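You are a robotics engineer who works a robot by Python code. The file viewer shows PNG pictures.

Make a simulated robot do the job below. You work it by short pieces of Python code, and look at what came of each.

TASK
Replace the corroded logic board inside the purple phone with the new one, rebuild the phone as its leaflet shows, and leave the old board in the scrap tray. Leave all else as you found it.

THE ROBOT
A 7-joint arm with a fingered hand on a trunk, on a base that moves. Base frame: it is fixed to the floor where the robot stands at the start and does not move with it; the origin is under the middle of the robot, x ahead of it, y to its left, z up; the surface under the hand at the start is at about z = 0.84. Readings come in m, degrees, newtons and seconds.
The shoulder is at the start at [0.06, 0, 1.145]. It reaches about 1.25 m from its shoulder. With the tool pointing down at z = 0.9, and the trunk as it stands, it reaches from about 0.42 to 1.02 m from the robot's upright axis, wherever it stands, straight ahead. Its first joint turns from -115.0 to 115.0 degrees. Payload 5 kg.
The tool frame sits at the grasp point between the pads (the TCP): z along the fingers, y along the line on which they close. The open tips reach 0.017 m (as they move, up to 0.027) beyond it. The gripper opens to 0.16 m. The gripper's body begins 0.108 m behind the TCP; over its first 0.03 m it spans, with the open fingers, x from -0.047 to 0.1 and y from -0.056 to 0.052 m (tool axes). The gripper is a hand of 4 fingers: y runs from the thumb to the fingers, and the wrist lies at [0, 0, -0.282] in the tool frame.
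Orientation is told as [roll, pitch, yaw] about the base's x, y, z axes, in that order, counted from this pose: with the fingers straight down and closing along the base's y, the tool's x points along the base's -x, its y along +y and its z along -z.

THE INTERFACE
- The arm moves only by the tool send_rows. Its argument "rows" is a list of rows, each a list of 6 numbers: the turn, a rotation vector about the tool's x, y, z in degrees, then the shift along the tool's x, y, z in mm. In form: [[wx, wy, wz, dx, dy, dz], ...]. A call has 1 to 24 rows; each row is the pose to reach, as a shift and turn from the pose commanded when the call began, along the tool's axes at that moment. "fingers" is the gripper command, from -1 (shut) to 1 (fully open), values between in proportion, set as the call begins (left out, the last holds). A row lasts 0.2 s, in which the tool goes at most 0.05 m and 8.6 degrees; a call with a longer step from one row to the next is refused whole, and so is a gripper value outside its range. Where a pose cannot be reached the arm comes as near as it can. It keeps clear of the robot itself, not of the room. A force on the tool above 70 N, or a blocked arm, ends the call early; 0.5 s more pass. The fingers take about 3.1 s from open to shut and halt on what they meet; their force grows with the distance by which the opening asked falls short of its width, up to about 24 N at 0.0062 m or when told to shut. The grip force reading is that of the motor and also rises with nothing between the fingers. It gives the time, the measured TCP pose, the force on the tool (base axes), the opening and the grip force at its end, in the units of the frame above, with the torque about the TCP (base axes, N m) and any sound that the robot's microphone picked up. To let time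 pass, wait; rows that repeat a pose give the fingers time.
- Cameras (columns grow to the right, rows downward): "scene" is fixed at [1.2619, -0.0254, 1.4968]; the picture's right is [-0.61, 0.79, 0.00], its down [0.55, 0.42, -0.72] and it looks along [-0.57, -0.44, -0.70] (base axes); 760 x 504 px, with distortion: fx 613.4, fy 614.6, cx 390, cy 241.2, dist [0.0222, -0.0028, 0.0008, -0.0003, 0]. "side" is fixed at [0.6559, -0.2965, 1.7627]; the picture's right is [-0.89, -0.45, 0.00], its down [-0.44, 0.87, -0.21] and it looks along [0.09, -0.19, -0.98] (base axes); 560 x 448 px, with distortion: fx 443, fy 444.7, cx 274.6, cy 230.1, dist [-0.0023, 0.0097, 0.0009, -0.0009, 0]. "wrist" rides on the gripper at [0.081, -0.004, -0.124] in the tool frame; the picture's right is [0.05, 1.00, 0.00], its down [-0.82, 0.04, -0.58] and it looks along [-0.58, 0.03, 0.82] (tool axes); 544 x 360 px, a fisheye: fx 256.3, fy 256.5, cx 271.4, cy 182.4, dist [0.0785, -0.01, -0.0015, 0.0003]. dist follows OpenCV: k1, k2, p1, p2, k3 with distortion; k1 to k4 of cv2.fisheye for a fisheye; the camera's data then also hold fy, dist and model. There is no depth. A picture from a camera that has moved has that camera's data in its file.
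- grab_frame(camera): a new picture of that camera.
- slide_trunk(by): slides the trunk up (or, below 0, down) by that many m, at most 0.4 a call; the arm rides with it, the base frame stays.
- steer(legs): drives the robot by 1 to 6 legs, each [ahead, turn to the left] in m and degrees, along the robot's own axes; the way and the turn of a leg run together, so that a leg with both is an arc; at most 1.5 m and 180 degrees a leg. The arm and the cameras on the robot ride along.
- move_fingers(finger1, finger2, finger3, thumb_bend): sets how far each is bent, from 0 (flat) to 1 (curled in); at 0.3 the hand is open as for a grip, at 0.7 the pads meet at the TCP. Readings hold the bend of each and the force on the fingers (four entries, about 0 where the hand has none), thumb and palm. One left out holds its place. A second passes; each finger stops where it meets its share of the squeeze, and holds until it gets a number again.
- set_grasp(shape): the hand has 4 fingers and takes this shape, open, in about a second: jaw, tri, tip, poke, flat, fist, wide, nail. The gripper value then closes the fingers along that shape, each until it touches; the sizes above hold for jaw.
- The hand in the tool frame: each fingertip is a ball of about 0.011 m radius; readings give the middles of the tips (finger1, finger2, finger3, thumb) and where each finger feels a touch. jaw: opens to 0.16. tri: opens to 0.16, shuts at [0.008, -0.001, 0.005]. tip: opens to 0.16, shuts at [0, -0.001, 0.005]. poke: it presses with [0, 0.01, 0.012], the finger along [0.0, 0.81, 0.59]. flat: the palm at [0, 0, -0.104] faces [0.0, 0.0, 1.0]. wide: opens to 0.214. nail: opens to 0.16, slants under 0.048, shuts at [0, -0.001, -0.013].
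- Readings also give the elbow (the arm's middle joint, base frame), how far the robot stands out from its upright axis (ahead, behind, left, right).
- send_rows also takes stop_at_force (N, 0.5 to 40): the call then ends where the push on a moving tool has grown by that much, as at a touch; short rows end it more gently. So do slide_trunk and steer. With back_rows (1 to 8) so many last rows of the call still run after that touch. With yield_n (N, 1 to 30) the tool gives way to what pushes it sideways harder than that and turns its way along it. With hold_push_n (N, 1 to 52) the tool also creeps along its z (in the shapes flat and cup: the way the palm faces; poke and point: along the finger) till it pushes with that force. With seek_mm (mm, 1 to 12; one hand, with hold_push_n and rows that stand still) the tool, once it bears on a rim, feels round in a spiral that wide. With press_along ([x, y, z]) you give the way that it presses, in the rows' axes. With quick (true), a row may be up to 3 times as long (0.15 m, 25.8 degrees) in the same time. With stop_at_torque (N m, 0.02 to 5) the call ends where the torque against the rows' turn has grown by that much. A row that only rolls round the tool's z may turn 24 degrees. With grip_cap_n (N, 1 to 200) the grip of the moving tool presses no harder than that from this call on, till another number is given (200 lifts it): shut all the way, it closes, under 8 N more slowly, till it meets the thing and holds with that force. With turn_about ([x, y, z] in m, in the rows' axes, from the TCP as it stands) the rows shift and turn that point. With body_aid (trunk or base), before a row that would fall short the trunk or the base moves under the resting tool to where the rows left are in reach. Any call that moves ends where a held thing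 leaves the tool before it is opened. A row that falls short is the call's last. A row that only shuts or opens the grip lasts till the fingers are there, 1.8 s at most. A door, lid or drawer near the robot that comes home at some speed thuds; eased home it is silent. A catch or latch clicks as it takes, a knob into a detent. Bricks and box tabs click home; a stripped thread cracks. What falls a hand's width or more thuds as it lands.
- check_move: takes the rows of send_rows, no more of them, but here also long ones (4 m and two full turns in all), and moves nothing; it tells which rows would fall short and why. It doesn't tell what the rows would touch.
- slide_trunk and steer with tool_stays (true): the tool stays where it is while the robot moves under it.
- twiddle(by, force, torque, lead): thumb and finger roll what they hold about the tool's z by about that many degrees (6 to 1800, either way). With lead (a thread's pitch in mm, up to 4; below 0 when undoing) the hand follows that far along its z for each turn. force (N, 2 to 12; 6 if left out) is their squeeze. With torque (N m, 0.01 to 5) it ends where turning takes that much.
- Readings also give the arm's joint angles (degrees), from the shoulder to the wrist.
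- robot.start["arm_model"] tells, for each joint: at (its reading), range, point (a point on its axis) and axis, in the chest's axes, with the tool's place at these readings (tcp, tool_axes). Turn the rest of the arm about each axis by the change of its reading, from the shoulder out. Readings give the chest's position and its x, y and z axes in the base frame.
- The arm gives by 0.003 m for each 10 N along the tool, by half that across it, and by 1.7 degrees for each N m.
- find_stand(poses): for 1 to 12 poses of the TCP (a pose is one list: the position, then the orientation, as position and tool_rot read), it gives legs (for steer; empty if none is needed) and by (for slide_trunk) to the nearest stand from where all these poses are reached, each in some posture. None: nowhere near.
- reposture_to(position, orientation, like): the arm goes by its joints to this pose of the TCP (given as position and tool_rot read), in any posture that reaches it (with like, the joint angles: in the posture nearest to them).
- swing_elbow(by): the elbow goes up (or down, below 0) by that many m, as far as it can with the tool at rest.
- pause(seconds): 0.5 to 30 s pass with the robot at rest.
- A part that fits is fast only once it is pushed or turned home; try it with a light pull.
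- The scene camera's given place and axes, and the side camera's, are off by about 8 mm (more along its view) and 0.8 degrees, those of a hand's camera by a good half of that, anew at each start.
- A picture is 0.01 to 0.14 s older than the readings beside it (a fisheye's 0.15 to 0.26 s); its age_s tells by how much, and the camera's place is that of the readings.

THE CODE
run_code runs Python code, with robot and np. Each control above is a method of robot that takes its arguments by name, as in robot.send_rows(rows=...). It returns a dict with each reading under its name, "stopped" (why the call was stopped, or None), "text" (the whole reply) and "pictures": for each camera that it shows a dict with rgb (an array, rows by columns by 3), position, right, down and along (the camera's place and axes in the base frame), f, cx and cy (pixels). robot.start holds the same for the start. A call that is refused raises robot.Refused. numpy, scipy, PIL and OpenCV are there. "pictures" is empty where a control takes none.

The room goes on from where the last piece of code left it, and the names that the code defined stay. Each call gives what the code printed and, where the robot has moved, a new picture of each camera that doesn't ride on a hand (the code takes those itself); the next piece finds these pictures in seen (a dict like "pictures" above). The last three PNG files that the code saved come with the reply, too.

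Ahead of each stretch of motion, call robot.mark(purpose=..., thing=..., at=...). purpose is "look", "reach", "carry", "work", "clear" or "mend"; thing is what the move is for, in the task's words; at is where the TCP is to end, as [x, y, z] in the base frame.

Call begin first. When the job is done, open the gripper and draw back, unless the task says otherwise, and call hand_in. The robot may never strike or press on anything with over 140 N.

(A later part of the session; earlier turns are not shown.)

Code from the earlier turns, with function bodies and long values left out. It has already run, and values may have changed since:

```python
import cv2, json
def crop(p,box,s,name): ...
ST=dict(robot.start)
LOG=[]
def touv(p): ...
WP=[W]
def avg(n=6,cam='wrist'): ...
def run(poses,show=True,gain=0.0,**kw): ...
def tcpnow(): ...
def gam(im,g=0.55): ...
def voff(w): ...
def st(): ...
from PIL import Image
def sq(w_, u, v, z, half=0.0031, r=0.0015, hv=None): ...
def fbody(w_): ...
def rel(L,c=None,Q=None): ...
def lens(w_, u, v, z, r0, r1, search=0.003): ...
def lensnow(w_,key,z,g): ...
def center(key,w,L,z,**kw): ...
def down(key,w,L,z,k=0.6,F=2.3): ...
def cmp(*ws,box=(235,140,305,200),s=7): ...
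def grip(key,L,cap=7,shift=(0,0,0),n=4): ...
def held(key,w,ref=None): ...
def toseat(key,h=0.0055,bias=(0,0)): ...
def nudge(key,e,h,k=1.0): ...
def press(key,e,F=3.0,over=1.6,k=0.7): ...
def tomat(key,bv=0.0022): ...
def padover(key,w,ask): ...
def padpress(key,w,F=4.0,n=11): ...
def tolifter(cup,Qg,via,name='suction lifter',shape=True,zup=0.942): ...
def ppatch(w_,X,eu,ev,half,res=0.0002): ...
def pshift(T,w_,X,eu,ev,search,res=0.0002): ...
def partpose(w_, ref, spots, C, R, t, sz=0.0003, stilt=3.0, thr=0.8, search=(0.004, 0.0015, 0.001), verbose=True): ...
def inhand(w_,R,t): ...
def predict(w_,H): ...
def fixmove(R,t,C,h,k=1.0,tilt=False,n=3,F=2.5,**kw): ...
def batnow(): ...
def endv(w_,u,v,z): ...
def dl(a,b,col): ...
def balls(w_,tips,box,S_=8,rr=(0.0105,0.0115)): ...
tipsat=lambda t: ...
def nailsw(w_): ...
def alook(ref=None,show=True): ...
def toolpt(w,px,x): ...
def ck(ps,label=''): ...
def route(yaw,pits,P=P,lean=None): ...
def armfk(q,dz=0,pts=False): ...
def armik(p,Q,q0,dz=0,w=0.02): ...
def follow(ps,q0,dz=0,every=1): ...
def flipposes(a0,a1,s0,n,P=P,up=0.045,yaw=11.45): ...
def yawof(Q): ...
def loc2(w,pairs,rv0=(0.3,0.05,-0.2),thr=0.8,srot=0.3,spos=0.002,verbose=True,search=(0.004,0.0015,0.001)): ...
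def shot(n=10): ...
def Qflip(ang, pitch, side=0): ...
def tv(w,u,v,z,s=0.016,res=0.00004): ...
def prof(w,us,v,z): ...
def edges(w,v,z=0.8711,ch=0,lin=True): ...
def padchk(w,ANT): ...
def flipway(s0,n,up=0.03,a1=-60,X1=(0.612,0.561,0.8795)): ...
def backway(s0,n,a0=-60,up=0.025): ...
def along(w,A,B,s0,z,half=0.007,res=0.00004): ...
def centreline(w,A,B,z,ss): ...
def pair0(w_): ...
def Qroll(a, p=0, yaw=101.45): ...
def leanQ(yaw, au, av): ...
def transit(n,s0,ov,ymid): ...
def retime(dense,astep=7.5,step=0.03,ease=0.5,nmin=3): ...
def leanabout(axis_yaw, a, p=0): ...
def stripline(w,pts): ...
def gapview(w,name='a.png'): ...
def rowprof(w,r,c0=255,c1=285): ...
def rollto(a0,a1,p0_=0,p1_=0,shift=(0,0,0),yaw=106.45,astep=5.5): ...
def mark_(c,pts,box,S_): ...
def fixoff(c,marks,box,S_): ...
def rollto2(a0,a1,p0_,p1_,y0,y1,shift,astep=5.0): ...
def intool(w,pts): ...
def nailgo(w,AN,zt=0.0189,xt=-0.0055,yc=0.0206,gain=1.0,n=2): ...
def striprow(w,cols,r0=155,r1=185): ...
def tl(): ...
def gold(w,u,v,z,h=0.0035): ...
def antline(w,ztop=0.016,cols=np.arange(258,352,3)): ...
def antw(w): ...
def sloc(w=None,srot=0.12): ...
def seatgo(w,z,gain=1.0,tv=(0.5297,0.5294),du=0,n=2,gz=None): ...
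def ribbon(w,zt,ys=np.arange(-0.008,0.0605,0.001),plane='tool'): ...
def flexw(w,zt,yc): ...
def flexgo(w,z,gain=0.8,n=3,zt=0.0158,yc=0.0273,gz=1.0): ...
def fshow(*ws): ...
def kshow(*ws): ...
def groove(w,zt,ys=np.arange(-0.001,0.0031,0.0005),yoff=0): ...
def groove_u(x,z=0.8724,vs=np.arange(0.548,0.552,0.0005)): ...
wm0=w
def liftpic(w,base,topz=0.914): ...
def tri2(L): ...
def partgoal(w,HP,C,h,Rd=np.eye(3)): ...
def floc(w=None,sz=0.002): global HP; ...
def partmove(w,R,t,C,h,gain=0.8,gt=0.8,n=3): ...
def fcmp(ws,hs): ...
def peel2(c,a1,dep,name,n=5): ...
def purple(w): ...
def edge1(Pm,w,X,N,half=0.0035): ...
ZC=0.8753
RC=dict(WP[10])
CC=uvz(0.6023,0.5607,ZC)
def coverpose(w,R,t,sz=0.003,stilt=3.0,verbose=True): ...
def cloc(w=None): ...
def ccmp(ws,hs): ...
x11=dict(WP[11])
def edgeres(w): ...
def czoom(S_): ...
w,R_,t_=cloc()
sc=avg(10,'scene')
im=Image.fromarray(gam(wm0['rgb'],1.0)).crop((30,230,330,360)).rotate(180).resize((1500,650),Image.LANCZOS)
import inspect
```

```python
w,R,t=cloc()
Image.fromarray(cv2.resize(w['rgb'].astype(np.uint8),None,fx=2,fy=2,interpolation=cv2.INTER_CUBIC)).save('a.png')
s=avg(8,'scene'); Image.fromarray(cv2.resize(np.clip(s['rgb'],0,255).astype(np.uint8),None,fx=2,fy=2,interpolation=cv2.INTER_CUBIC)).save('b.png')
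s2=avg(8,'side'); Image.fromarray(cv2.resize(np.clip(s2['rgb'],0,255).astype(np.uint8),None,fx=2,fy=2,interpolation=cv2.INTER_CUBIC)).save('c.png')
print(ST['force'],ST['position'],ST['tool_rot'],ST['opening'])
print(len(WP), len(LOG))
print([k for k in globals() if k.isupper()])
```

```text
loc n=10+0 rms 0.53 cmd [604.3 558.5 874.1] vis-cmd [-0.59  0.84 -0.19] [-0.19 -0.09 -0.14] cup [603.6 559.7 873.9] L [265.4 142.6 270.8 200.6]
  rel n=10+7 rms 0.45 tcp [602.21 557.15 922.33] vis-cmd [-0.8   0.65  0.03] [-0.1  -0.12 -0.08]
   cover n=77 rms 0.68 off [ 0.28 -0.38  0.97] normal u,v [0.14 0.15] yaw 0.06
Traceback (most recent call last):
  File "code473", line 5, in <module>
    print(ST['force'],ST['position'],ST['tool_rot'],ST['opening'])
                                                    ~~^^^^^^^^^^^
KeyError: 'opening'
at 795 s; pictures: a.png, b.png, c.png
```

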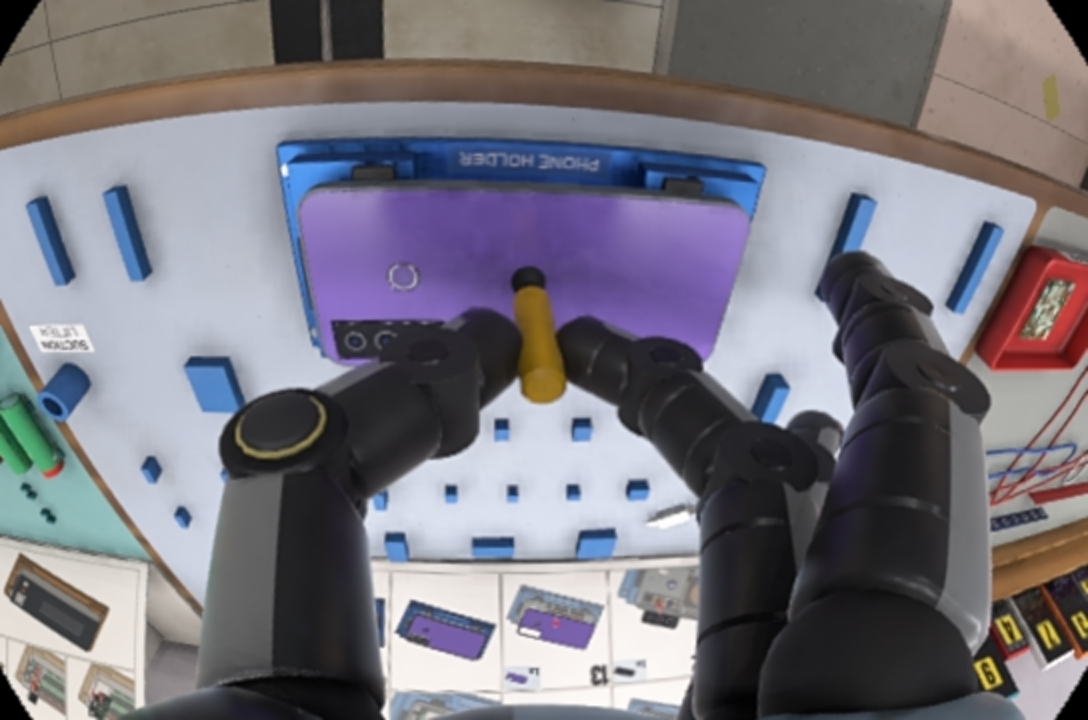

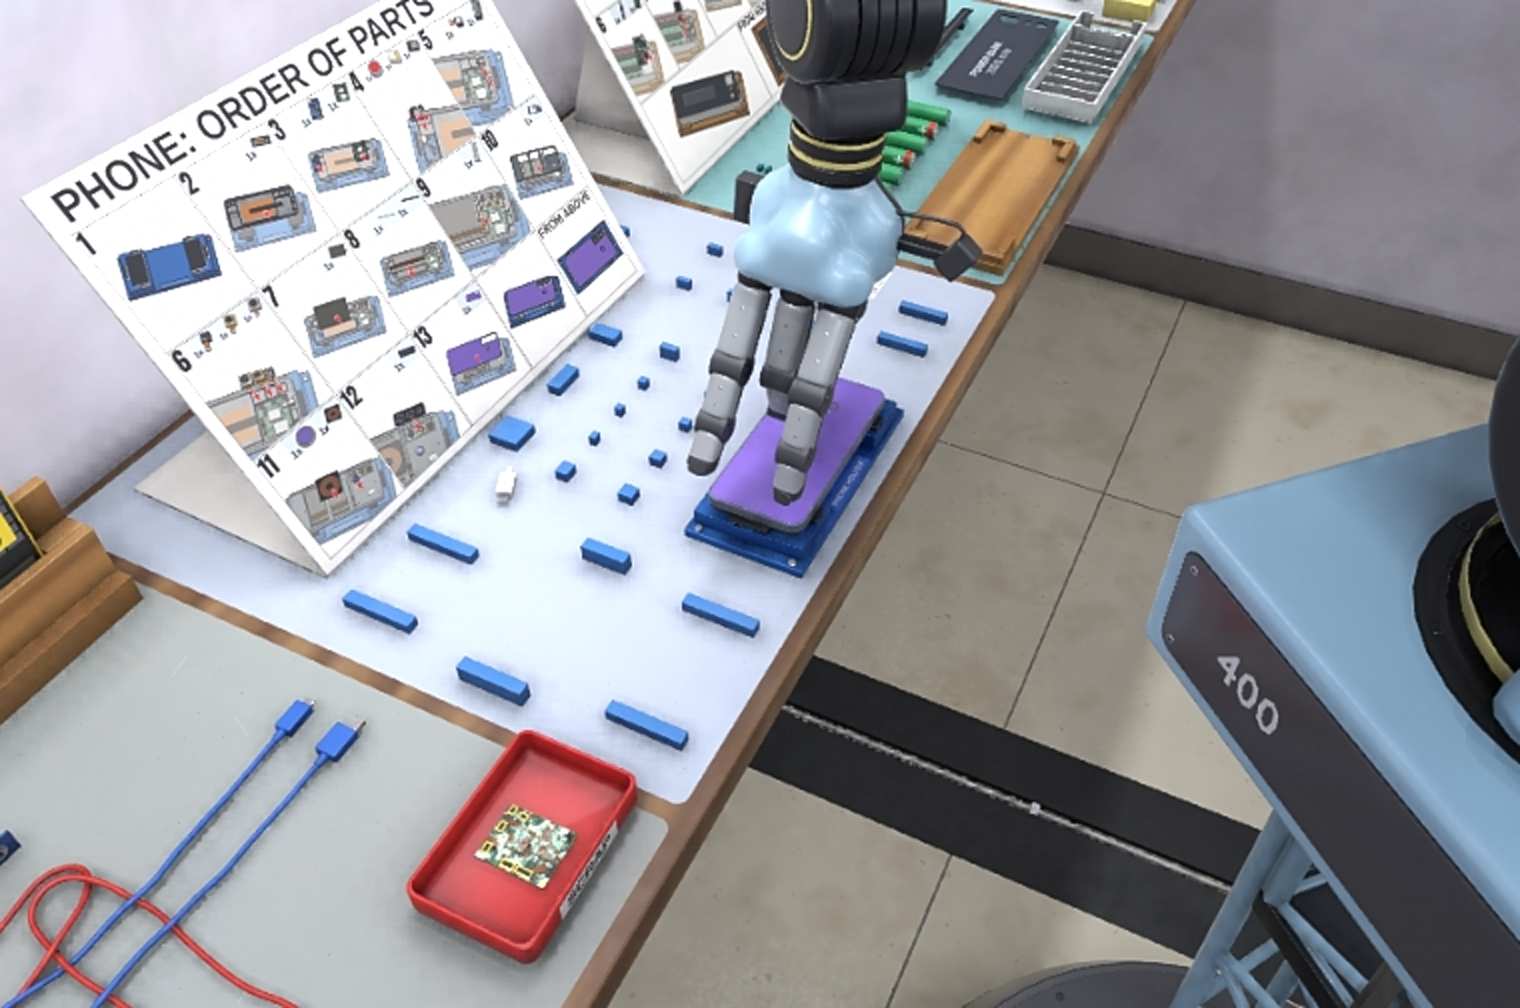

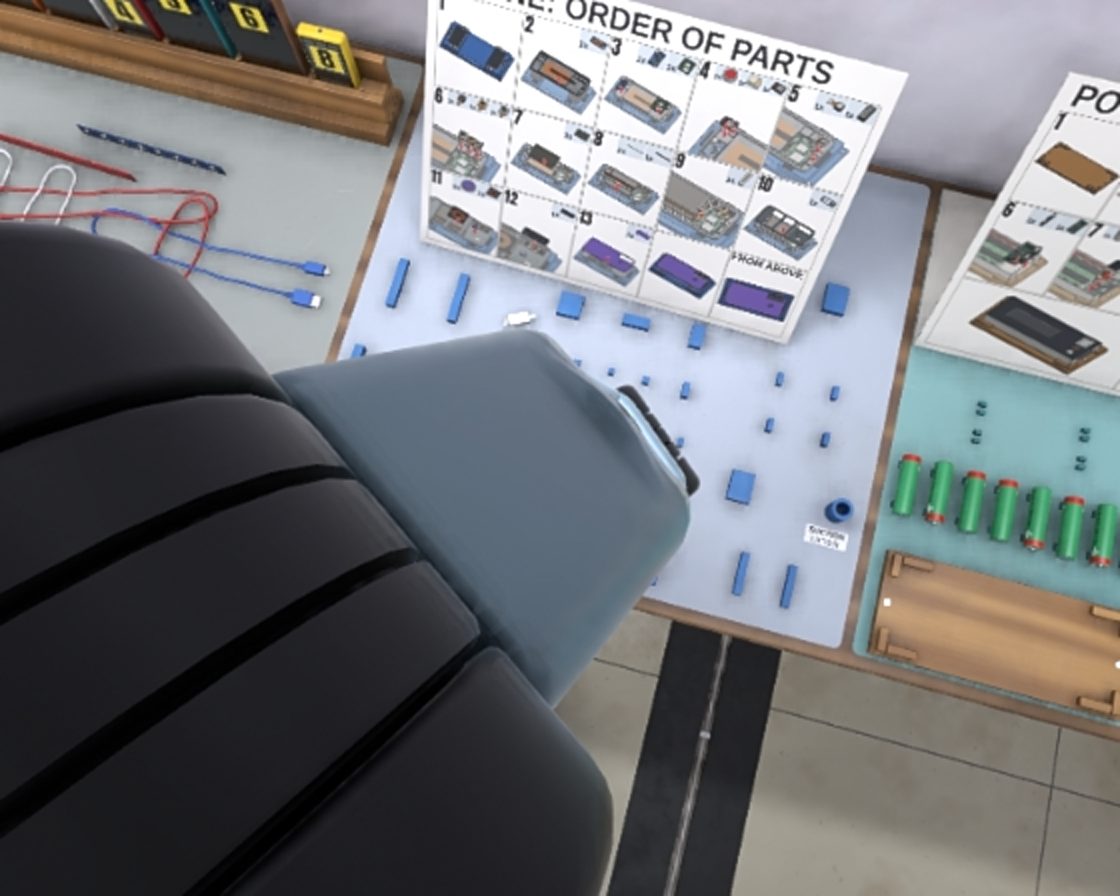

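```python
for i,x in enumerate(LOG):
    h=x.get('heard')
    if h or i>=385:
        F=x.get('mean force',x['force'])
        print(i,x['clock'],np.round(touv(np.array(x['position']))*1000,1),x['tool_rot'],'F',F,'T',x['ft_torque'],'w',x['width'],x['shape'],'|',h,'|',(x['stopped'] or '')[:90])
```

```text
6] [-2.2, -7.9, -78.4] F [-0.4, 0.7, 0.2] T [-0.01, -0.05, 0.0] w 0.13 fingers | pop | stopped in row 3: the held thing left the tool; the commanded pose is now the measured one
98 203.7 [562.9 584.8 868.2] [0.2, 0.2, -168.3] F [-0.43, 0.63, 1.93] T [-0.01, -0.01, -0.04] w 0.0 nail | pop | stopped in row 4: the held thing left the tool; the commanded pose is now the measured one
99 205.5 [562.7 586.4 887.3] [0.2, 0.1, -168.3] F [-0.8, 1.0, 0.1] T [0.02, -0.04, 0.0] w 0.0 nail | snap | 
107 221.8 [564.4 583.  868.9] [-3.0, -0.2, 11.6] F [1.1, -2.5, 1.7] T [-0.03, -0.01, 0.04] w 0.007 nail | pop | stopped in row 3: the force on the tool changed by as much as was asked; the commanded pos
108 222.7 [562.5 584.5 868.6] [-3.0, -0.2, 11.6] F [1.3, -2.2, 2.0] T [0.01, 0.01, 0.03] w 0.0062 nail | snap | 
110 226.2 [563.8 582.6 879.2] [-3.0, -0.1, 11.6] F [-1.0, -0.1, 0.0] T [0.01, 0.02, -0.02] w 0.0045 nail | pop | 
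121 246.7 [549.9 583.6 878.3] [-5.0, 0.2, 11.4] F [-0.4, -0.4, -0.7] T [0.01, 0.02, 0.03] w 0.001 nail | pop | 
129 262.4 [536.6 583.3 878.1] [-5.0, 0.2, 11.5] F [-0.2, -0.4, 0.5] T [0.01, 0.01, 0.0] w 0.0 nail | pop | 
142 287.5 [614.7 564.6 931.2] [3.0, -2.0, 101.3] F [-0.9, -0.3, -0.3] T [0.0, 0.03, -0.01] w 0.0088 tip | pop | 
159 319.2 [533.2 561.3 867. ] [5.4, -5.9, 11.4] F [0.89, -2.9, 2.25] T [-0.06, -0.02, 0.02] w 0.0 nail | pop | 
178 353.7 [551.6 553.2 929.3] [4.9, -1.4, 101.5] F [-0.3, 0.0, -0.6] T [-0.01, 0.01, 0.0] w 0.0064 tip | pop | 
216 436.9 [548.9 538.7 917. ] [6.1, 0.0, 101.8] F [0.6, -0.4, 0.7] T [0.0, -0.02, 0.0] w 0.0086 tip | snap | stopped in row 11: the force on the tool changed by as much as was asked; the commanded po
239 480.0 [533.4 556.6 867.9] [2.9, -5.8, 11.2] F [-0.4, -0.5, 2.2] T [-0.03, 0.02, 0.0] w 0.0037 nail | snap | 
250 500.0 [535.  598.8 869.8] [-4.7, -0.2, 11.2] F [-0.1, 0.1, 2.1] T [0.03, -0.01, 0.02] w 0.0068 nail | snap | stopped in row 12: the force on the tool changed by as much as was asked; the commanded po
258 518.8 [547.6 601.2 870.9] [-4.6, -0.1, 11.2] F [0.5, -0.5, 2.3] T [0.01, 0.0, 0.0] w 0.0081 nail | snap | stopped in row 11: the force on the tool changed by as much as was asked; the commanded po
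266 535.3 [563.2 599.5 870.4] [-2.8, -0.1, 11.2] F [-0.5, -0.7, 3.1] T [0.06, 0.01, 0.03] w 0.0099 nail | snap | 
276 559.1 [615.4 564.8 918.5] [3.2, -0.3, 97.5] F [-0.4, 0.8, 1.0] T [0.02, 0.02, 0.01] w 0.009 tip | snap | stopped in row 10: the force on the tool changed by as much as was asked; the commanded po
340 670.0 [635.6 533.2 886.1] [-0.6, 0.1, 101.9] F [0.96, -0.69, 1.92] T [-0.02, 0.09, -0.01] w 0.1409 fingers | snap | 
341 670.9 [636.2 534.3 888. ] [-0.9, 0.1, 101.9] F [0.25, 0.12, 0.29] T [-0.01, 0.03, -0.02] w 0.1409 fingers | pop | 
342 671.8 [636.3 533.5 886. ] [-0.8, 0.0, 101.9] F [-0.25, 0.17, 0.13] T [-0.02, 0.1, -0.02] w 0.1409 fingers | snap | 
360 699.6 [588.4 542.7 888.7] [0.0, 0.0, -77.7] F [0.37, 0.02, 1.49] T [-0.01, 0.06, -0.04] w 0.1386 fingers | snap | 
361 700.8 [588.2 542.8 888.3] [0.0, -0.1, -77.5] F [0.11, -0.01, 0.59] T [0.0, -0.02, -0.01] w 0.1433 fingers | pop | 
366 708.3 [588.8 543.3 888.9] [-0.2, -0.1, -78.2] F [-2.2, 0.4, 1.6] T [0.0, 0.07, -0.02] w 0.1383 fingers | snap | stopped in row 6: the force on the tool changed by as much as was asked; the commanded pos
367 710.1 [586.3 544.4 900.3] [-0.4, -0.2, -78.2] F [-0.22, -0.46, -0.03] T [-0.02, 0.01, 0.03] w 0.1368 fingers | pop | 
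372 716.0 [586.7 542.8 886.8] [-0.2, 0.0, -78.0] F [0.11, 0.21, 0.54] T [0.04, -0.05, -0.03] w 0.1369 fingers | snap | 
373 717.3 [586.7 542.9 886.7] [-0.2, 0.0, -78.0] F [0.24, 0.13, 0.88] T [0.02, -0.01, -0.01] w 0.1408 fingers | pop | 
374 718.2 [586.9 542.8 886.9] [0.0, 0.0, -78.2] F [-0.1, 0.2, -0.3] T [0.03, -0.01, 0.0] w 0.1402 fingers | snap | stopped in row 3: the held thing left the tool; the commanded pose is now the measured one
383 735.2 [563.6 551.2 887.5] [-0.1, -0.2, -168.4] F [-1.71, -0.1, 2.73] T [0.01, 0.03, -0.01] w 0.004 tip | snap | 
385 738.3 [563.1 551.2 902.3] [0.0, -0.2, -168.4] F [0.11, -0.37, 0.29] T [-0.01, 0.0, -0.02] w 0.0105 tip | None | 
386 742.1 [770.5 660.8 938.1] [3.3, -0.1, -78.4] F [0.24, 0.19, 0.36] T [0.05, 0.02, 0.02] w 0.0247 tip | None | 
387 743.7 [770.8 661.5 903.9] [3.3, -0.1, -78.5] F [-0.24, 0.08, 0.27] T [0.01, -0.04, 0.0] w 0.0202 tip | None | 
388 744.4 [770.8 661.4 904. ] [3.3, -0.1, -78.5] F [-0.28, 0.22, 0.3] T [0.03, -0.01, 0.03] w 0.0202 tip | None | 
389 746.3 [771.  660.5 903.8] [3.3, -0.1, -78.5] F [-0.11, 0.12, -0.01] T [-0.03, 0.0, -0.03] w 0.0116 tip | None | 
390 747.6 [770.4 661.6 921.7] [3.3, -0.2, -78.5] F [0.0, -0.28, -0.69] T [-0.02, -0.04, 0.0] w 0.0116 tip | None | 
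391 751.7 [566.6 567.2 931.8] [4.8, 0.0, -78.4] F [-0.28, -0.18, -0.78] T [0.01, 0.0, 0.0] w 0.0116 tip | None | 
392 752.9 [565.5 566.7 925.4] [4.8, 0.0, -78.4] F [-0.24, 0.06, -0.13] T [0.01, -0.03, 0.0] w 0.0116 tip | None | 
393 754.9 [566.2 567.9 920.5] [5.3, 0.3, -77.8] F [0.25, -0.61, 0.65] T [0.0, 0.01, -0.02] w 0.0116 tip | None | 
394 756.5 [567.4 567.2 920.3] [5.3, 0.3, -77.8] F [-0.47, 0.11, 2.41] T [0.03, 0.0, 0.03] w 0.0116 tip | None | 
395 758.3 [567.3 567.6 918.9] [5.3, 0.2, -77.9] F [-0.5, 0.2, 2.8] T [-0.01, 0.03, -0.03] w 0.0117 tip | snap | stopped in row 6: the force on the tool changed by as much as was asked; the commanded pos
396 759.7 [567.4 567.8 919.3] [5.4, 0.3, -77.9] F [-0.29, -0.12, -2.25] T [0.02, 0.03, -0.02] w 0.0117 tip | None | 
397 762.4 [553.7 569.4 919.4] [20.2, 0.3, -78.3] F [-0.5, 0.2, 3.5] T [0.0, -0.03, 0.01] w 0.0117 tip | None | 
398 763.5 [554.6 567.4 924.8] [20.2, 0.3, -78.3] F [-0.5, 0.5, -0.9] T [0.04, 0.03, 0.03] w 0.0116 tip | None | 
399 767.6 [801.8 546.8 904.1] [4.3, -2.8, -78.3] F [0.18, -0.44, -0.15] T [0.0, -0.01, 0.03] w 0.0116 tip | None | 
400 770.4 [804.6 546.7 897.6] [4.3, -2.8, -78.3] F [0.1, 0.0, 1.5] T [-0.01, -0.01, -0.01] w 0.0117 tip | None | stopped in row 10: the force on the tool changed by as much as was asked; the commanded po
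401 771.6 [805.1 548.  917.8] [4.3, -2.8, -78.3] F [-0.11, -0.21, -0.52] T [0.04, -0.02, 0.02] w 0.0116 tip | None | 
402 775.5 [603.  555.2 927.9] [4.3, -2.8, -78.3] F [-0.3, 0.2, -0.6] T [0.02, 0.01, -0.03] w 0.0116 tip | None | 
403 776.8 [602.4 557.3 922.8] [4.9, -3.1, -77.9] F [-0.44, 0.05, -0.41] T [0.0, -0.01, 0.02] w 0.0116 tip | None | 
404 778.0 [603.9 556.1 923.2] [4.9, -3.1, -77.9] F [0.02, -0.09, 1.15] T [0.01, 0.04, 0.0] w 0.0116 tip | None | 
405 780.0 [601.9 556.1 921.4] [4.9, -3.1, -77.9] F [0.11, -0.08, 2.49] T [-0.01, -0.04, 0.0] w 0.0117 tip | None | 
406 781.9 [602.2 556.7 921. ] [4.9, -3.1, -77.9] F [-1.0, 0.3, 2.9] T [0.03, 0.02, -0.02] w 0.012 tip | None | stopped in row 7: the force on the tool changed by as much as was asked; the commanded pos
407 783.0 [601.9 558.3 922.6] [4.9, -3.1, -77.9] F [0.16, 0.09, 0.2] T [0.03, -0.04, 0.02] w 0.0119 tip | None | 
408 785.3 [603.1 558.2 920.7] [4.9, -3.1, -77.9] F [0.2, 0.1, 2.4] T [-0.03, 0.0, -0.01] w 0.0117 tip | None | stopped in row 9: the force on the tool changed by as much as was asked; the commanded pos
409 786.8 [601.4 558.4 921.3] [4.9, -3.1, -77.8] F [0.34, -0.09, 10.98] T [0.01, -0.05, 0.01] w 0.0118 tip | None | 
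410 788.1 [600.8 557.1 922.3] [4.9, -3.0, -77.9] F [-0.32, 0.0, -0.17] T [-0.01, 0.0, 0.0] w 0.0119 tip | None | 
411 789.2 [600.9 557.4 922.2] [4.9, -3.0, -77.9] F [0.17, 0.01, -0.41] T [0.03, 0.02, 0.0] w 0.0119 tip | None | 
412 790.2 [600.9 557.4 922.1] [4.9, -3.0, -77.9] F [-0.07, 0.21, -0.32] T [0.01, 0.0, 0.04] w 0.0119 tip | None | 
413 791.3 [602.  557.7 920.4] [4.9, -3.0, -77.9] F [-0.22, -0.03, 2.87] T [0.0, 0.0, -0.02] w 0.0119 tip | None | 
414 793.5 [601.9 558.1 920.2] [4.9, -3.0, -77.9] F [-0.6, -0.1, 2.8] T [-0.01, 0.0, 0.03] w 0.012 tip | None | stopped in row 7: the force on the tool changed by as much as was asked; the commanded pos
415 794.7 [602.2 557.5 921.4] [4.9, -3.0, -77.9] F [0.27, 0.29, 0.92] T [0.01, 0.0, -0.01] w 0.012 tip | None |
at 795 s; pictures: none, as the robot has not moved
```

```python
def pl(a,b):
    for i in range(a,b):
        x=LOG[i]; h=x.get('heard'); F=x.get('mean force',x['force'])
        print(i,x['clock'],np.round(touv(np.array(x['position']))*1000,1),x['tool_rot'],'F',F,'T',x['ft_torque'],'w',x['width'],x['shape'],'|',h,'|',(x['stopped'] or '')[:70])
pl(5,30); print(); pl(200,220)
print(LOG[414]['text'])
```

```text
5 28.8 [600.9 575.5 980.5] [-0.1, 0.0, -77.8] F [-0.4, 0.4, 0.4] T [-0.02, -0.04, 0.03] w 0.16 tip | None | 
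6 31.5 [341.4 633.2 956.9] [0.1, -0.1, -78.2] F [0.2, -0.2, 0.3] T [0.04, 0.0, 0.01] w 0.0465 tip | None | 
7 33.2 [339.9 635.8 890.5] [0.1, 0.1, -78.8] F [-0.1, 0.0, -0.4] T [0.02, -0.05, 0.02] w 0.0246 tip | None | 
8 34.8 [340.4 634.5 892.7] [0.2, 0.1, -78.9] F [-0.01, 0.16, -0.01] T [-0.02, -0.03, -0.03] w 0.0112 tip | None | 
9 36.4 [339.2 634.5 935.9] [0.1, 0.1, -78.9] F [-1.1, -0.2, 1.0] T [0.01, -0.01, 0.0] w 0.0112 tip | None | 
10 39.4 [602.1 557.  929.5] [2.6, -1.7, -78.3] F [0.3, 0.5, 0.5] T [-0.01, 0.03, 0.0] w 0.0112 tip | None | 
11 41.4 [602.3 557.7 923.9] [2.6, -1.7, -78.3] F [-0.3, -0.1, 0.1] T [0.04, -0.02, 0.02] w 0.0113 tip | None | stopped in row 7: the force on the tool changed by as much as was aske
12 42.2 [602.4 559.  923.9] [1.9, -1.5, -79.0] F [0.27, 0.11, -3.62] T [0.0, -0.04, 0.02] w 0.0113 tip | None | 
13 44.0 [601.5 557.7 932.8] [1.9, -1.5, -79.0] F [0.6, 0.1, -0.2] T [0.0, 0.04, 0.0] w 0.0113 tip | pop | 
14 47.3 [804.6 547.8 906. ] [1.9, -1.5, -79.0] F [0.3, 0.4, 0.0] T [0.03, -0.04, -0.01] w 0.0112 tip | None | 
15 49.1 [804.5 547.7 900.4] [1.9, -1.5, -79.0] F [0.6, 0.9, -0.3] T [-0.02, 0.0, 0.0] w 0.0113 tip | None | stopped in row 7: the force on the tool changed by as much as was aske
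16 49.8 [806.7 546.5 903.1] [2.1, -1.5, -78.9] F [-0.2, 1.0, -0.8] T [0.0, 0.01, 0.0] w 0.0113 tip | None | 
17 51.4 [805.8 546.9 900.9] [2.1, -1.5, -78.9] F [0.05, 0.01, 5.65] T [0.02, 0.01, -0.02] w 0.0113 tip | None | 
18 52.8 [802.1 548.6 899.7] [7.2, -1.5, -79.0] F [-0.2, 1.1, 7.8] T [0.03, -0.01, 0.03] w 0.0114 tip | None | 
19 53.9 [799.9 548.5 903.4] [7.1, -1.4, -79.0] F [-0.5, 0.3, -1.2] T [0.03, -0.06, 0.0] w 0.0109 tip | None | 
20 56.0 [792.4 547.4 899.6] [17.2, -1.4, -79.0] F [-0.3, -0.1, 2.0] T [-0.01, -0.03, 0.0] w 0.0112 tip | None | 
21 56.9 [792.6 547.5 904.8] [17.2, -1.4, -79.0] F [-0.2, 0.3, 0.3] T [0.02, -0.04, 0.03] w 0.0112 tip | None | 
22 60.3 [549.6 585.8 946.7] [1.9, -1.3, -78.8] F [-0.4, 0.3, -0.7] T [0.01, 0.02, 0.0] w 0.0103 tip | None | 
23 60.9 [549.5 585.6 946.6] [1.9, -1.3, -78.8] F [-0.21, 0.01, 0.14] T [-0.02, -0.03, -0.03] w 0.0103 tip | None | 
24 62.7 [564.8 567.7 925.6] [1.9, -1.3, -78.8] F [0.1, 0.0, 0.7] T [-0.01, 0.02, 0.02] w 0.0103 tip | None | 
25 64.1 [564.5 568.  924. ] [1.9, -1.3, -78.8] F [0.1, -0.2, 0.4] T [0.04, 0.01, -0.02] w 0.0109 tip | None | stopped in row 4: the force on the tool changed by as much as was aske
26 64.8 [565.2 566.1 925.1] [1.9, -1.3, -78.8] F [-0.37, 0.13, -0.18] T [-0.01, 0.01, -0.03] w 0.0109 tip | None | 
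27 65.5 [564.5 563.7 924.7] [1.9, -1.4, -78.8] F [-0.5, -0.5, 0.0] T [-0.04, 0.04, 0.0] w 0.0094 tip | None | 
28 67.2 [565.5 563.6 922.6] [1.9, -1.3, -78.8] F [0.1, 0.9, 0.5] T [0.01, -0.01, 0.01] w 0.0095 tip | None | stopped in row 6: the force on the tool changed by as much as was aske
29 68.0 [565.  562.3 923.3] [2.1, -1.2, -78.8] F [0.19, 0.36, -1.69] T [-0.01, -0.03, -0.06] w 0.0096 tip | None | 

200 408.1 [1040.2  797.6  894.5] [3.3, 0.2, 10.8] F [-0.12, -0.02, -0.21] T [0.01, 0.02, -0.02] w 0.0184 tip | None | 
201 409.0 [1036.9  796.7  894.8] [3.3, 0.2, 10.8] F [-0.2, 0.0, -1.0] T [0.01, -0.03, -0.01] w 0.0179 tip | None | 
202 410.7 [1037.   796.7  894.7] [3.3, 0.2, 10.8] F [-0.19, -0.1, 0.22] T [0.02, 0.0, -0.01] w 0.0092 tip | None | 
203 416.9 [552.6 557.5 926.6] [3.3, 0.1, 106.5] F [0.2, 0.8, -0.2] T [0.01, 0.0, -0.01] w 0.0092 tip | None | 
204 417.2 [552.7 557.5 926.7] [3.3, 0.1, 106.5] F [-0.27, -0.17, -0.61] T [-0.01, 0.0, 0.0] w 0.0092 tip | None | 
205 418.5 [553.8 561.4 922.1] [3.2, -0.1, 108.2] F [0.2, -0.1, -0.8] T [0.0, -0.03, 0.0] w 0.0092 tip | None | 
206 420.6 [552.2 559.  917.9] [3.1, 0.0, 107.7] F [0.1, 0.7, 1.2] T [0.04, -0.02, -0.01] w 0.0093 tip | None | stopped in row 8: the force on the tool changed by as much as was aske
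207 421.6 [552.2 559.5 917.6] [3.1, 0.0, 107.7] F [-0.4, 0.8, 5.6] T [0.06, -0.01, 0.02] w 0.0093 tip | None | 
208 422.7 [550.4 560.7 917.4] [3.2, 0.1, 107.7] F [0.3, -0.7, 11.4] T [-0.03, 0.08, -0.01] w 0.0103 tip | None | 
209 424.4 [552.2 559.7 919.8] [3.1, 0.0, 107.7] F [-0.3, -0.16, -0.43] T [-0.01, 0.01, 0.01] w 0.0096 tip | None | 
210 426.1 [550.9 560.9 918.4] [3.1, 0.0, 107.7] F [0.1, 0.4, 8.0] T [0.03, -0.06, 0.0] w 0.0095 tip | None | 
211 427.5 [550.  560.2 917.6] [3.5, 0.3, 107.8] F [-1.2, -1.5, 21.5] T [0.0, 0.05, 0.01] w 0.0107 tip | None | 
212 428.4 [552.3 560.4 917.9] [3.4, 0.2, 107.8] F [0.3, -1.3, 6.1] T [0.04, 0.0, -0.01] w 0.009 tip | None | 
213 431.0 [540.4 559.7 918.3] [-10.5, 1.7, 107.7] F [-1.3, 0.1, 5.4] T [0.0, 0.0, -0.01] w 0.0093 tip | None | 
214 432.1 [539.2 561.1 923.1] [-10.6, 1.7, 107.8] F [0.0, -0.6, 0.1] T [-0.03, 0.0, -0.03] w 0.0091 tip | None | 
215 434.3 [548.3 539.6 926.5] [6.1, 0.0, 101.8] F [-0.2, -0.1, 0.2] T [0.01, 0.0, -0.01] w 0.0087 tip | None | 
216 436.9 [548.9 538.7 917. ] [6.1, 0.0, 101.8] F [0.6, -0.4, 0.7] T [0.0, -0.02, 0.0] w 0.0086 tip | snap | stopped in row 11: the force on the tool changed by as much as was ask
217 438.5 [547.9 538.3 918.7] [6.0, 0.0, 101.8] F [0.72, 0.0, -2.25] T [-0.02, -0.03, 0.03] w 0.008 tip | None | 
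218 440.5 [562.7 538.8 917. ] [21.3, 0.0, 101.7] F [-0.5, -0.4, 3.0] T [-0.02, 0.0, 0.03] w 0.0079 tip | None | 
219 441.3 [561.5 538.9 923.3] [21.3, 0.0, 101.7] F [0.0, 0.5, 0.9] T [0.02, 0.07, 0.0] w 0.0079 tip | None | 
clock: 793.5
position: [0.7007, -0.4275, 0.9202]
tool_rot: [4.9, -3.0, -77.9]
force: [-0.6, -0.1, 2.8]
ft_torque: [-0.01, 0.0, 0.03]
width: 0.012
finger_force: 16.1
shape: tip
bend: [0.27, 0.69, 0.19, 0.67]
finger forces: [0.0, 14.8, 0.1, 0.0, 14.8, 0.0]
fingertips: [[0.0301, 0.094, 0.0038], [-0.0001, 0.0139, 0.005], [-0.0297, 0.102, 0.0026], [-0.0008, -0.0165, 0.0034]]
touch: [-, [-0.0009, 0.0061, 0.0056], -, [-0.0005, -0.0055, 0.0038]]
joint angles: [84.6, 38.5, 6.3, 125.8, 6.4, 16.1, -130.7]
elbow: [0.7152, -0.2468, 1.6311]
joints allow a turn about the tool's z of: [360.0, -90.0]
trunk travel left (down, up): [-0.624, 0.366]
robot x, y, heading: [0.8172, 0.0929, -32.6]
stands out: [0.31, 0.31, 0.35, 0.565]
chest position: [0.8122, 0.0881, 1.2687]
chest axes: [[0.8418, -0.5398, 0.0003], [0.5398, 0.8418, 0.0034], [-0.0021, -0.0027, 1.0]]
stops so far: 1
stopped in row 7: the force on the tool changed by as much as was asked; the commanded pose now lies on the row's line, as far along as the tool got
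at 795 s; pictures: none, as the robot has not moved
```

```python
for i in range(len(WP)-14,len(WP)):
    x=WP[i]
    print(i,'cmd',np.round(touv(x['tcp'][0])*1000,1))
    try:
        _,R_,t_=cloc(x); edgeres(x)
    except Exception as e: print('ERR',e)
print([i for i,x in enumerate(WP) if x is RC], [i for i,x in enumerate(WP) if x is x11])
print(CC,touv(CC),ZC)
```

```text
333 cmd [602.3 556.9 922.6]
  rel n=10+7 rms 0.54 tcp [602.37 557.52 923.91] vis-cmd [0.04 0.61 1.34] [-0.1  -0.11 -0.11]
   cover n=77 rms 0.85 off [ 0.77 -0.12  2.08] normal u,v [ 0.23 -0.15] yaw -0.14
{'((0.0), (-1.0)) left': -0.55, '((0.0), (-1.0)) right': -0.61, '((1.0), (0.0)) right': 1.55, '((-1.0), (0.0)) left': 0.15, '((0.0), (1.0)) left': 1.2}
334 cmd [601.8 557.  921.6]
  rel n=10+7 rms 0.59 tcp [602.29 557.66 922.89] vis-cmd [0.46 0.7  1.33] [-0.1  -0.12 -0.09]
   cover n=77 rms 0.71 off [ 0.63 -0.15  1.14] normal u,v [0.39 0.16] yaw -0.09
{'((0.0), (-1.0)) left': -0.3, '((0.0), (-1.0)) right': -0.25, '((1.0), (0.0)) right': 0.94, '((-1.0), (0.0)) left': 0.07, '((0.0), (1.0)) left': 0.7}
335 cmd [601.1 557.1 918.6]
  rel n=10+7 rms 0.65 tcp [601.2  557.44 922.05] vis-cmd [0.06 0.39 3.49] [-0.15 -0.14 -0.09]
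   cover n=77 rms 0.72 off [-0.46 -0.16  0.47] normal u,v [ 0.37 -0.14] yaw 0.03
{'((0.0), (-1.0)) left': -0.04, '((0.0), (-1.0)) right': 0.14, '((1.0), (0.0)) right': -0.47, '((-1.0), (0.0)) left': 0.81, '((0.0), (1.0)) left': 0.49}
336 cmd [601.8 557.2 915.9]
  rel n=10+7 rms 0.66 tcp [601.56 558.   921.61] vis-cmd [-0.28  0.84  5.75] [-0.14 -0.15 -0.09]
   cover n=77 rms 0.75 off [-0.48  0.02  0.32] normal u,v [ 0.28 -0.17] yaw 0.07
{'((0.0), (-1.0)) left': -0.17, '((0.0), (-1.0)) right': 0.01, '((1.0), (0.0)) right': -0.5, '((-1.0), (0.0)) left': 0.74, '((0.0), (1.0)) left': 0.51}
337 cmd [602.  557.2 923.2]
  rel n=10+7 rms 0.58 tcp [601.76 558.05 922.75] vis-cmd [-0.22  0.89 -0.45] [-0.07 -0.15 -0.08]
   cover n=77 rms 0.90 off [0.05 0.2  1.11] normal u,v [0.26 0.08] yaw -0.04
{'((0.0), (-1.0)) left': -0.64, '((0.0), (-1.0)) right': -0.6, '((1.0), (0.0)) right': 0.45, '((-1.0), (0.0)) left': 0.54, '((0.0), (1.0)) left': 0.98}
338 cmd [602.1 557.1 920.7]
  rel n=10+7 rms 0.85 tcp [601.52 558.55 921.98] vis-cmd [-0.58  1.44  1.28] [-0.14 -0.14 -0.08]
   cover n=77 rms 0.76 off [-0.12  0.32  0.59] normal u,v [ 0.22 -0.32] yaw -0.01
{'((0.0), (-1.0)) left': -0.49, '((0.0), (-1.0)) right': -0.41, '((1.0), (0.0)) right': 0.01, '((-1.0), (0.0)) left': 0.45, '((0.0), (1.0)) left': 0.82}
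339 cmd [602.2 556.7 917.2]
  rel n=10+8 rms 1.85 tcp [601.39 558.08 920.82] vis-cmd [-0.82  1.37  3.62] [-0.19 -0.13 -0.09]
   cover n=77 rms 0.75 off [-0.13  0.4   0.3 ] normal u,v [ 0.19 -0.59] yaw -0.03
{'((0.0), (-1.0)) left': -0.38, '((0.0), (-1.0)) right': -0.35, '((1.0), (0.0)) right': -0.13, '((-1.0), (0.0)) left': 0.3, '((0.0), (1.0)) left': 0.8}
340 cmd [602.2 556.7 923.2]
  rel n=10+7 rms 0.76 tcp [601.56 557.25 922.88] vis-cmd [-0.64  0.54 -0.32] [-0.14 -0.19 -0.08]
   cover n=77 rms 0.69 off [-0.42 -0.3   1.32] normal u,v [0.18 0.02] yaw -0.00
{'((0.0), (-1.0)) left': -0.18, '((0.0), (-1.0)) right': -0.11, '((1.0), (0.0)) right': 0.2, '((-1.0), (0.0)) left': 1.01, '((0.0), (1.0)) left': 0.62}
341 cmd [602.9 556.8 922.6]
  rel n=10+7 rms 0.84 tcp [601.7  557.54 922.84] vis-cmd [-1.21  0.78  0.24] [-0.12 -0.17 -0.06]
   cover n=77 rms 0.67 off [-0.16 -0.14  1.26] normal u,v [0.28 0.05] yaw -0.02
{'((0.0), (-1.0)) left': -0.35, '((0.0), (-1.0)) right': -0.27, '((1.0), (0.0)) right': 0.33, '((-1.0), (0.0)) left': 0.81, '((0.0), (1.0)) left': 0.79}
342 cmd [603.  556.7 921.5]
  rel n=10+7 rms 0.85 tcp [601.73 557.46 922.83] vis-cmd [-1.28  0.76  1.33] [-0.14 -0.17 -0.06]
   cover n=77 rms 0.73 off [-0.18 -0.15  1.23] normal u,v [0.27 0.01] yaw -0.04
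{'((0.0), (-1.0)) left': -0.29, '((0.0), (-1.0)) right': -0.25, '((1.0), (0.0)) right': 0.29, '((-1.0), (0.0)) left': 0.78, '((0.0), (1.0)) left': 0.75}
343 cmd [603.  556.7 919.7]
  rel n=10+8 rms 1.21 tcp [601.73 557.91 921.17] vis-cmd [-1.27  1.21  1.47] [-0.12 -0.13 -0.09]
   cover n=77 rms 0.88 off [-0.16 -0.03 -0.09] normal u,v [-0.04  0.22] yaw 0.05
{'((0.0), (-1.0)) left': -0.03, '((0.0), (-1.0)) right': 0.07, '((1.0), (0.0)) right': -0.16, '((-1.0), (0.0)) left': 0.13, '((0.0), (1.0)) left': -0.1}
344 cmd [603.  556.7 920.2]
  rel n=10+7 rms 0.60 tcp [601.71 558.33 920.89] vis-cmd [-1.3   1.62  0.69] [-0.12 -0.15 -0.08]
   cover n=77 rms 0.87 off [-0.27  0.28 -0.11] normal u,v [0.02 0.03] yaw 0.14
{'((0.0), (-1.0)) left': -0.35, '((0.0), (-1.0)) right': -0.18, '((1.0), (0.0)) right': -0.33, '((-1.0), (0.0)) left': 0.25, '((0.0), (1.0)) left': 0.33}
345 cmd [603.  556.5 922.3]
  rel n=10+7 rms 0.45 tcp [602.21 557.17 922.32] vis-cmd [-0.8   0.66  0.02] [-0.1  -0.12 -0.09]
   cover n=77 rms 0.72 off [ 0.27 -0.38  0.97] normal u,v [0.13 0.15] yaw 0.05
{'((0.0), (-1.0)) left': -0.02, '((0.0), (-1.0)) right': 0.08, '((1.0), (0.0)) right': 0.7, '((-1.0), (0.0)) left': 0.2, '((0.0), (1.0)) left': 0.39}
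346 cmd [603.  556.5 922.3]
  rel n=10+7 rms 0.46 tcp [602.21 557.17 922.32] vis-cmd [-0.8   0.66  0.02] [-0.1  -0.12 -0.09]
   cover n=77 rms 0.68 off [ 0.28 -0.37  0.96] normal u,v [0.13 0.15] yaw 0.05
{'((0.0), (-1.0)) left': -0.05, '((0.0), (-1.0)) right': 0.08, '((1.0), (0.0)) right': 0.69, '((-1.0), (0.0)) left': 0.18, '((0.0), (1.0)) left': 0.39}
[] []
[ 0.7016 -0.43    0.8753] [0.6023 0.5607 0.8753] 0.8753
at 795 s; pictures: none, as the robot has not moved
```

```python
for i in range(326,334):
    x=WP[i]; print(i,'cmd',np.round(touv(x['tcp'][0])*1000,1),'vis-cmd',np.round(voff(x)*1000,2))
c=tcpnow(); print(c)
L=[(0,0,3),(0,0,7),(-0.2,0,11),(-0.4,-0.1,12),(-0.6,-0.2,9),(-0.6,-0.2,5),(-0.6,-0.2,2),(-0.6,-0.2,0),(-0.6,-0.2,0),(-0.6,-0.2,0)]
ps=rel(L)
robot.mark(purpose='mend',thing='back cover',at=list(ps[-1][0]))
r=run(ps); st()
w,R,t=cloc(); edgeres(w)
czoom([RC,w])
```

```text
326 cmd [566.2 568.  920.8] vis-cmd [ 0.14  0.85 -0.26]
327 cmd [553.8 568.  918.5] vis-cmd [-0.23  0.85  1.18]
328 cmd [553.8 568.  925.5] vis-cmd [ 0.32  0.42 -1.89]
329 cmd [803.7 546.7 904.9] vis-cmd [-0.82  0.63 -1.24]
330 cmd [805.1 546.7 897.6] vis-cmd [-0.43  1.18  0.36]
331 cmd [805.1 546.7 916.6] vis-cmd [-0.04  1.15  0.64]
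332 cmd [602.7 556.4 927. ] vis-cmd [-0.82  0.79  1.87]
333 cmd [602.3 556.9 922.6] vis-cmd [0.04 0.61 1.34]
[0.603  0.5565 0.9223]
t 796.8 cup [604.1 558.3 873.9] rot [4.9, -3.0, -77.9] Fuv [-0.1 -0.5  0.5] T [-0.01, -0.03, -0.01] w 0.0119 stop None
   >> mean force: [-0.09, -0.42, 0.08]
   meas-cmd [ 0.4 -0.3 -0.2]
   tips [-0.0001, 0.0139, 0.005] [-0.0008, -0.0165, 0.0034] touch [None, [0.0003, 0.0065, 0.0052], None, [-0.0004, -0.0061, 0.0043]] ff [0.0, 14.3, 0.0, 0.0, 14.3, 0.1] 16.1 bend [0.27, 0.69, 0.19, 0.67] idle [0.0301, 0.094, 0.0038]
  loc n=10+0 rms 0.51 cmd [603.7 558.3 874.1] vis-cmd [0.11 0.75 0.05] [-0.23 -0.09 -0.13] cup [603.8 559.5 874.2] L [265.6 142.9 270.8 200.6]
  rel n=10+7 rms 0.85 tcp [602.37 556.7  922.7 ] vis-cmd [-0.03  0.4   0.4 ] [-0.13 -0.14 -0.07]
   cover n=77 rms 0.75 off [ 0.5  -0.57  1.4 ] normal u,v [ 0.59 -0.16] yaw -0.18
{'((0.0), (-1.0)) left': 0.13, '((0.0), (-1.0)) right': 0.13, '((1.0), (0.0)) right': 0.78, '((-1.0), (0.0)) left': 0.34, '((0.0), (1.0)) left': 0.59}
at 797 s; pictures: scene, side, a.png
```

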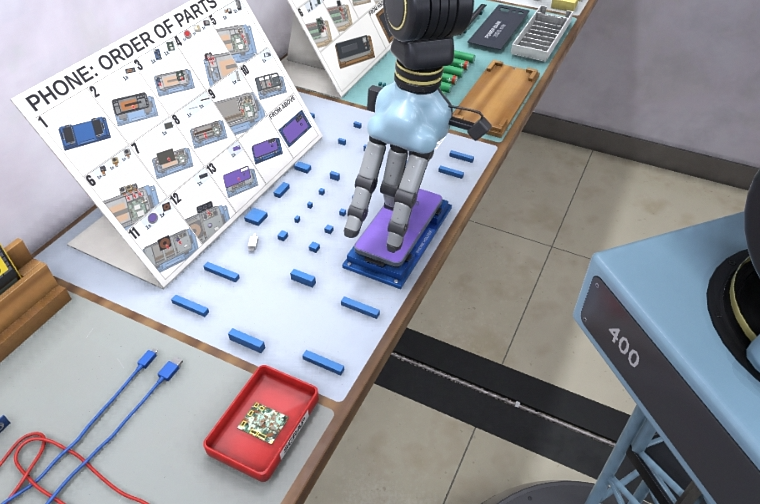

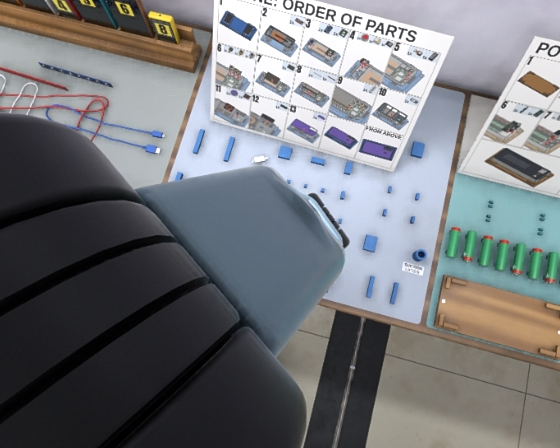

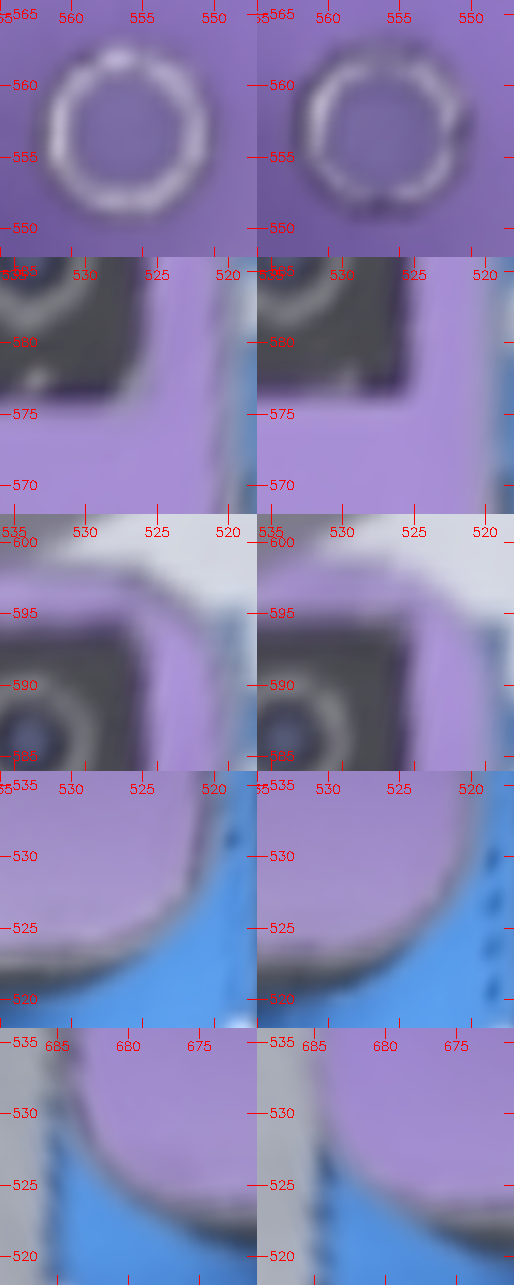

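```python
ps=partmove(w,R,t,CC,0.0012,gain=0.85,gt=0.6,n=2)
robot.mark(purpose='carry',thing='back cover',at=list(ps[-1][0]))
r=run(ps)
w,R,t=cloc(); edgeres(w)
```

```text
move [-0.42  0.48 -0.2 ] [ 0.16 -0.33  0.18]
t 797.7 cup [603.2 559.2 874. ] rot [4.9, -3.0, -77.9] Fuv [-0.1  0.3  0. ] T [-0.01, 0.01, -0.01] w 0.0119 stop None
   >> mean force: [0.18, 0.04, -0.32]
   meas-cmd [0.2 0.1 0.1]
  loc n=11+0 rms 0.57 cmd [603.3 558.8 873.9] vis-cmd [-0.21  0.66  0.19] [-0.38  0.22 -0.33] cup [603.  559.7 874.1] L [265.4 142.6 270.9 200.4]
  rel n=10+8 rms 1.13 tcp [601.6  557.16 922.67] vis-cmd [-0.09  0.29  0.57] [-0.26  0.17 -0.28]
   cover n=77 rms 0.59 off [-0.27 -0.35  1.27] normal u,v [ 0.2 -0. ] yaw -0.05
{'((0.0), (-1.0)) left': -0.07, '((0.0), (-1.0)) right': -0.08, '((1.0), (0.0)) right': 0.29, '((-1.0), (0.0)) left': 0.86, '((0.0), (1.0)) left': 0.57}
at 798 s; pictures: scene, side
```

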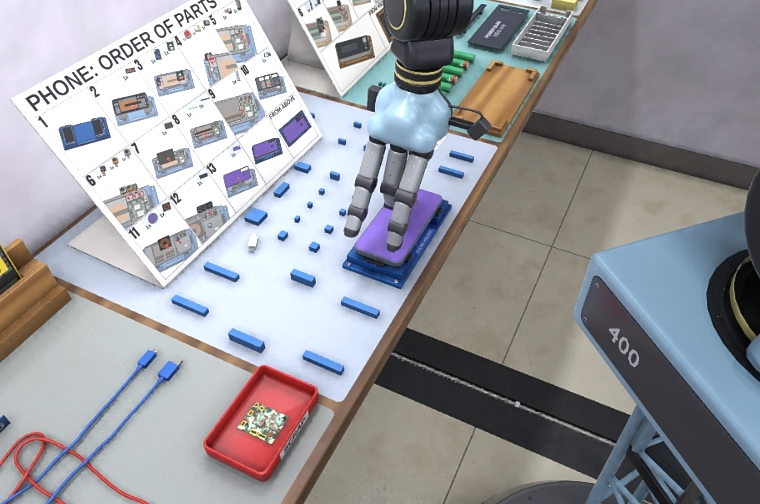

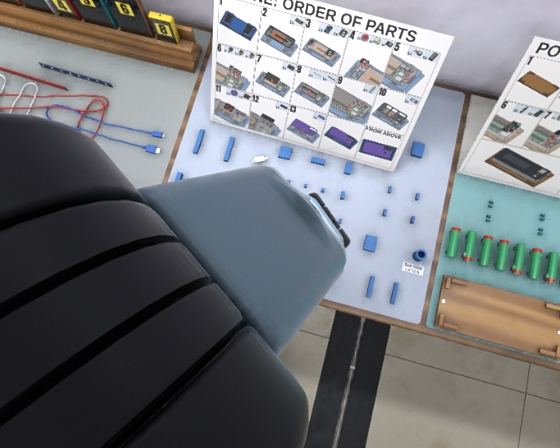

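```python
L=[(0.7,0.12,-0.1),(0.7,0.12,-0.3),(0.7,0.12,-1.0),(0.7,0.1,-1.7),(0.7,0.05,-2.3),(0.7,0.05,-2.3),(0.7,0.05,-2.3)]
ps=rel(L)
robot.mark(purpose='work',thing='back cover',at=list(ps[-1][0]))
r=run(ps); st()
w,R,t=cloc(); edgeres(w)
czoom([RC,w])
```

```text
t 799.2 cup [603.4 560.7 873.3] rot [4.9, -3.0, -77.9] Fuv [-0.9 -0.5  5.3] T [-0.01, 0.01, -0.01] w 0.012 stop None
   >> mean force: [-0.21, -0.1, 5.25]
   meas-cmd [-0.1  1.6  0.1]
   tips [-0.0001, 0.0139, 0.005] [-0.0008, -0.0165, 0.0034] touch [None, [0.0001, 0.0061, 0.0048], None, [0.0005, -0.0056, 0.0042]] ff [0.0, 14.8, 0.1, 0.1, 14.7, 0.1] 16.1 bend [0.27, 0.69, 0.19, 0.67] idle [0.0301, 0.094, 0.0038]
  loc n=10+0 rms 0.50 cmd [604.  558.9 871.6] vis-cmd [-1.02  1.15  1.27] [-0.38  0.23 -0.31] cup [603.1 560.2 872.9] L [265.8 142.6 271.  201.2]
  rel n=10+7 rms 0.75 tcp [601.51 557.65 921.23] vis-cmd [-0.88  0.73  1.42] [-0.34  0.21 -0.25]
   cover n=77 rms 0.72 off [-0.43 -0.23  0.27] normal u,v [ 0.22 -0.04] yaw 0.10
{'((0.0), (-1.0)) left': 0.08, '((0.0), (-1.0)) right': 0.26, '((1.0), (0.0)) right': -0.47, '((-1.0), (0.0)) left': 0.66, '((0.0), (1.0)) left': 0.22}
at 799 s; pictures: scene, side, a.png
```

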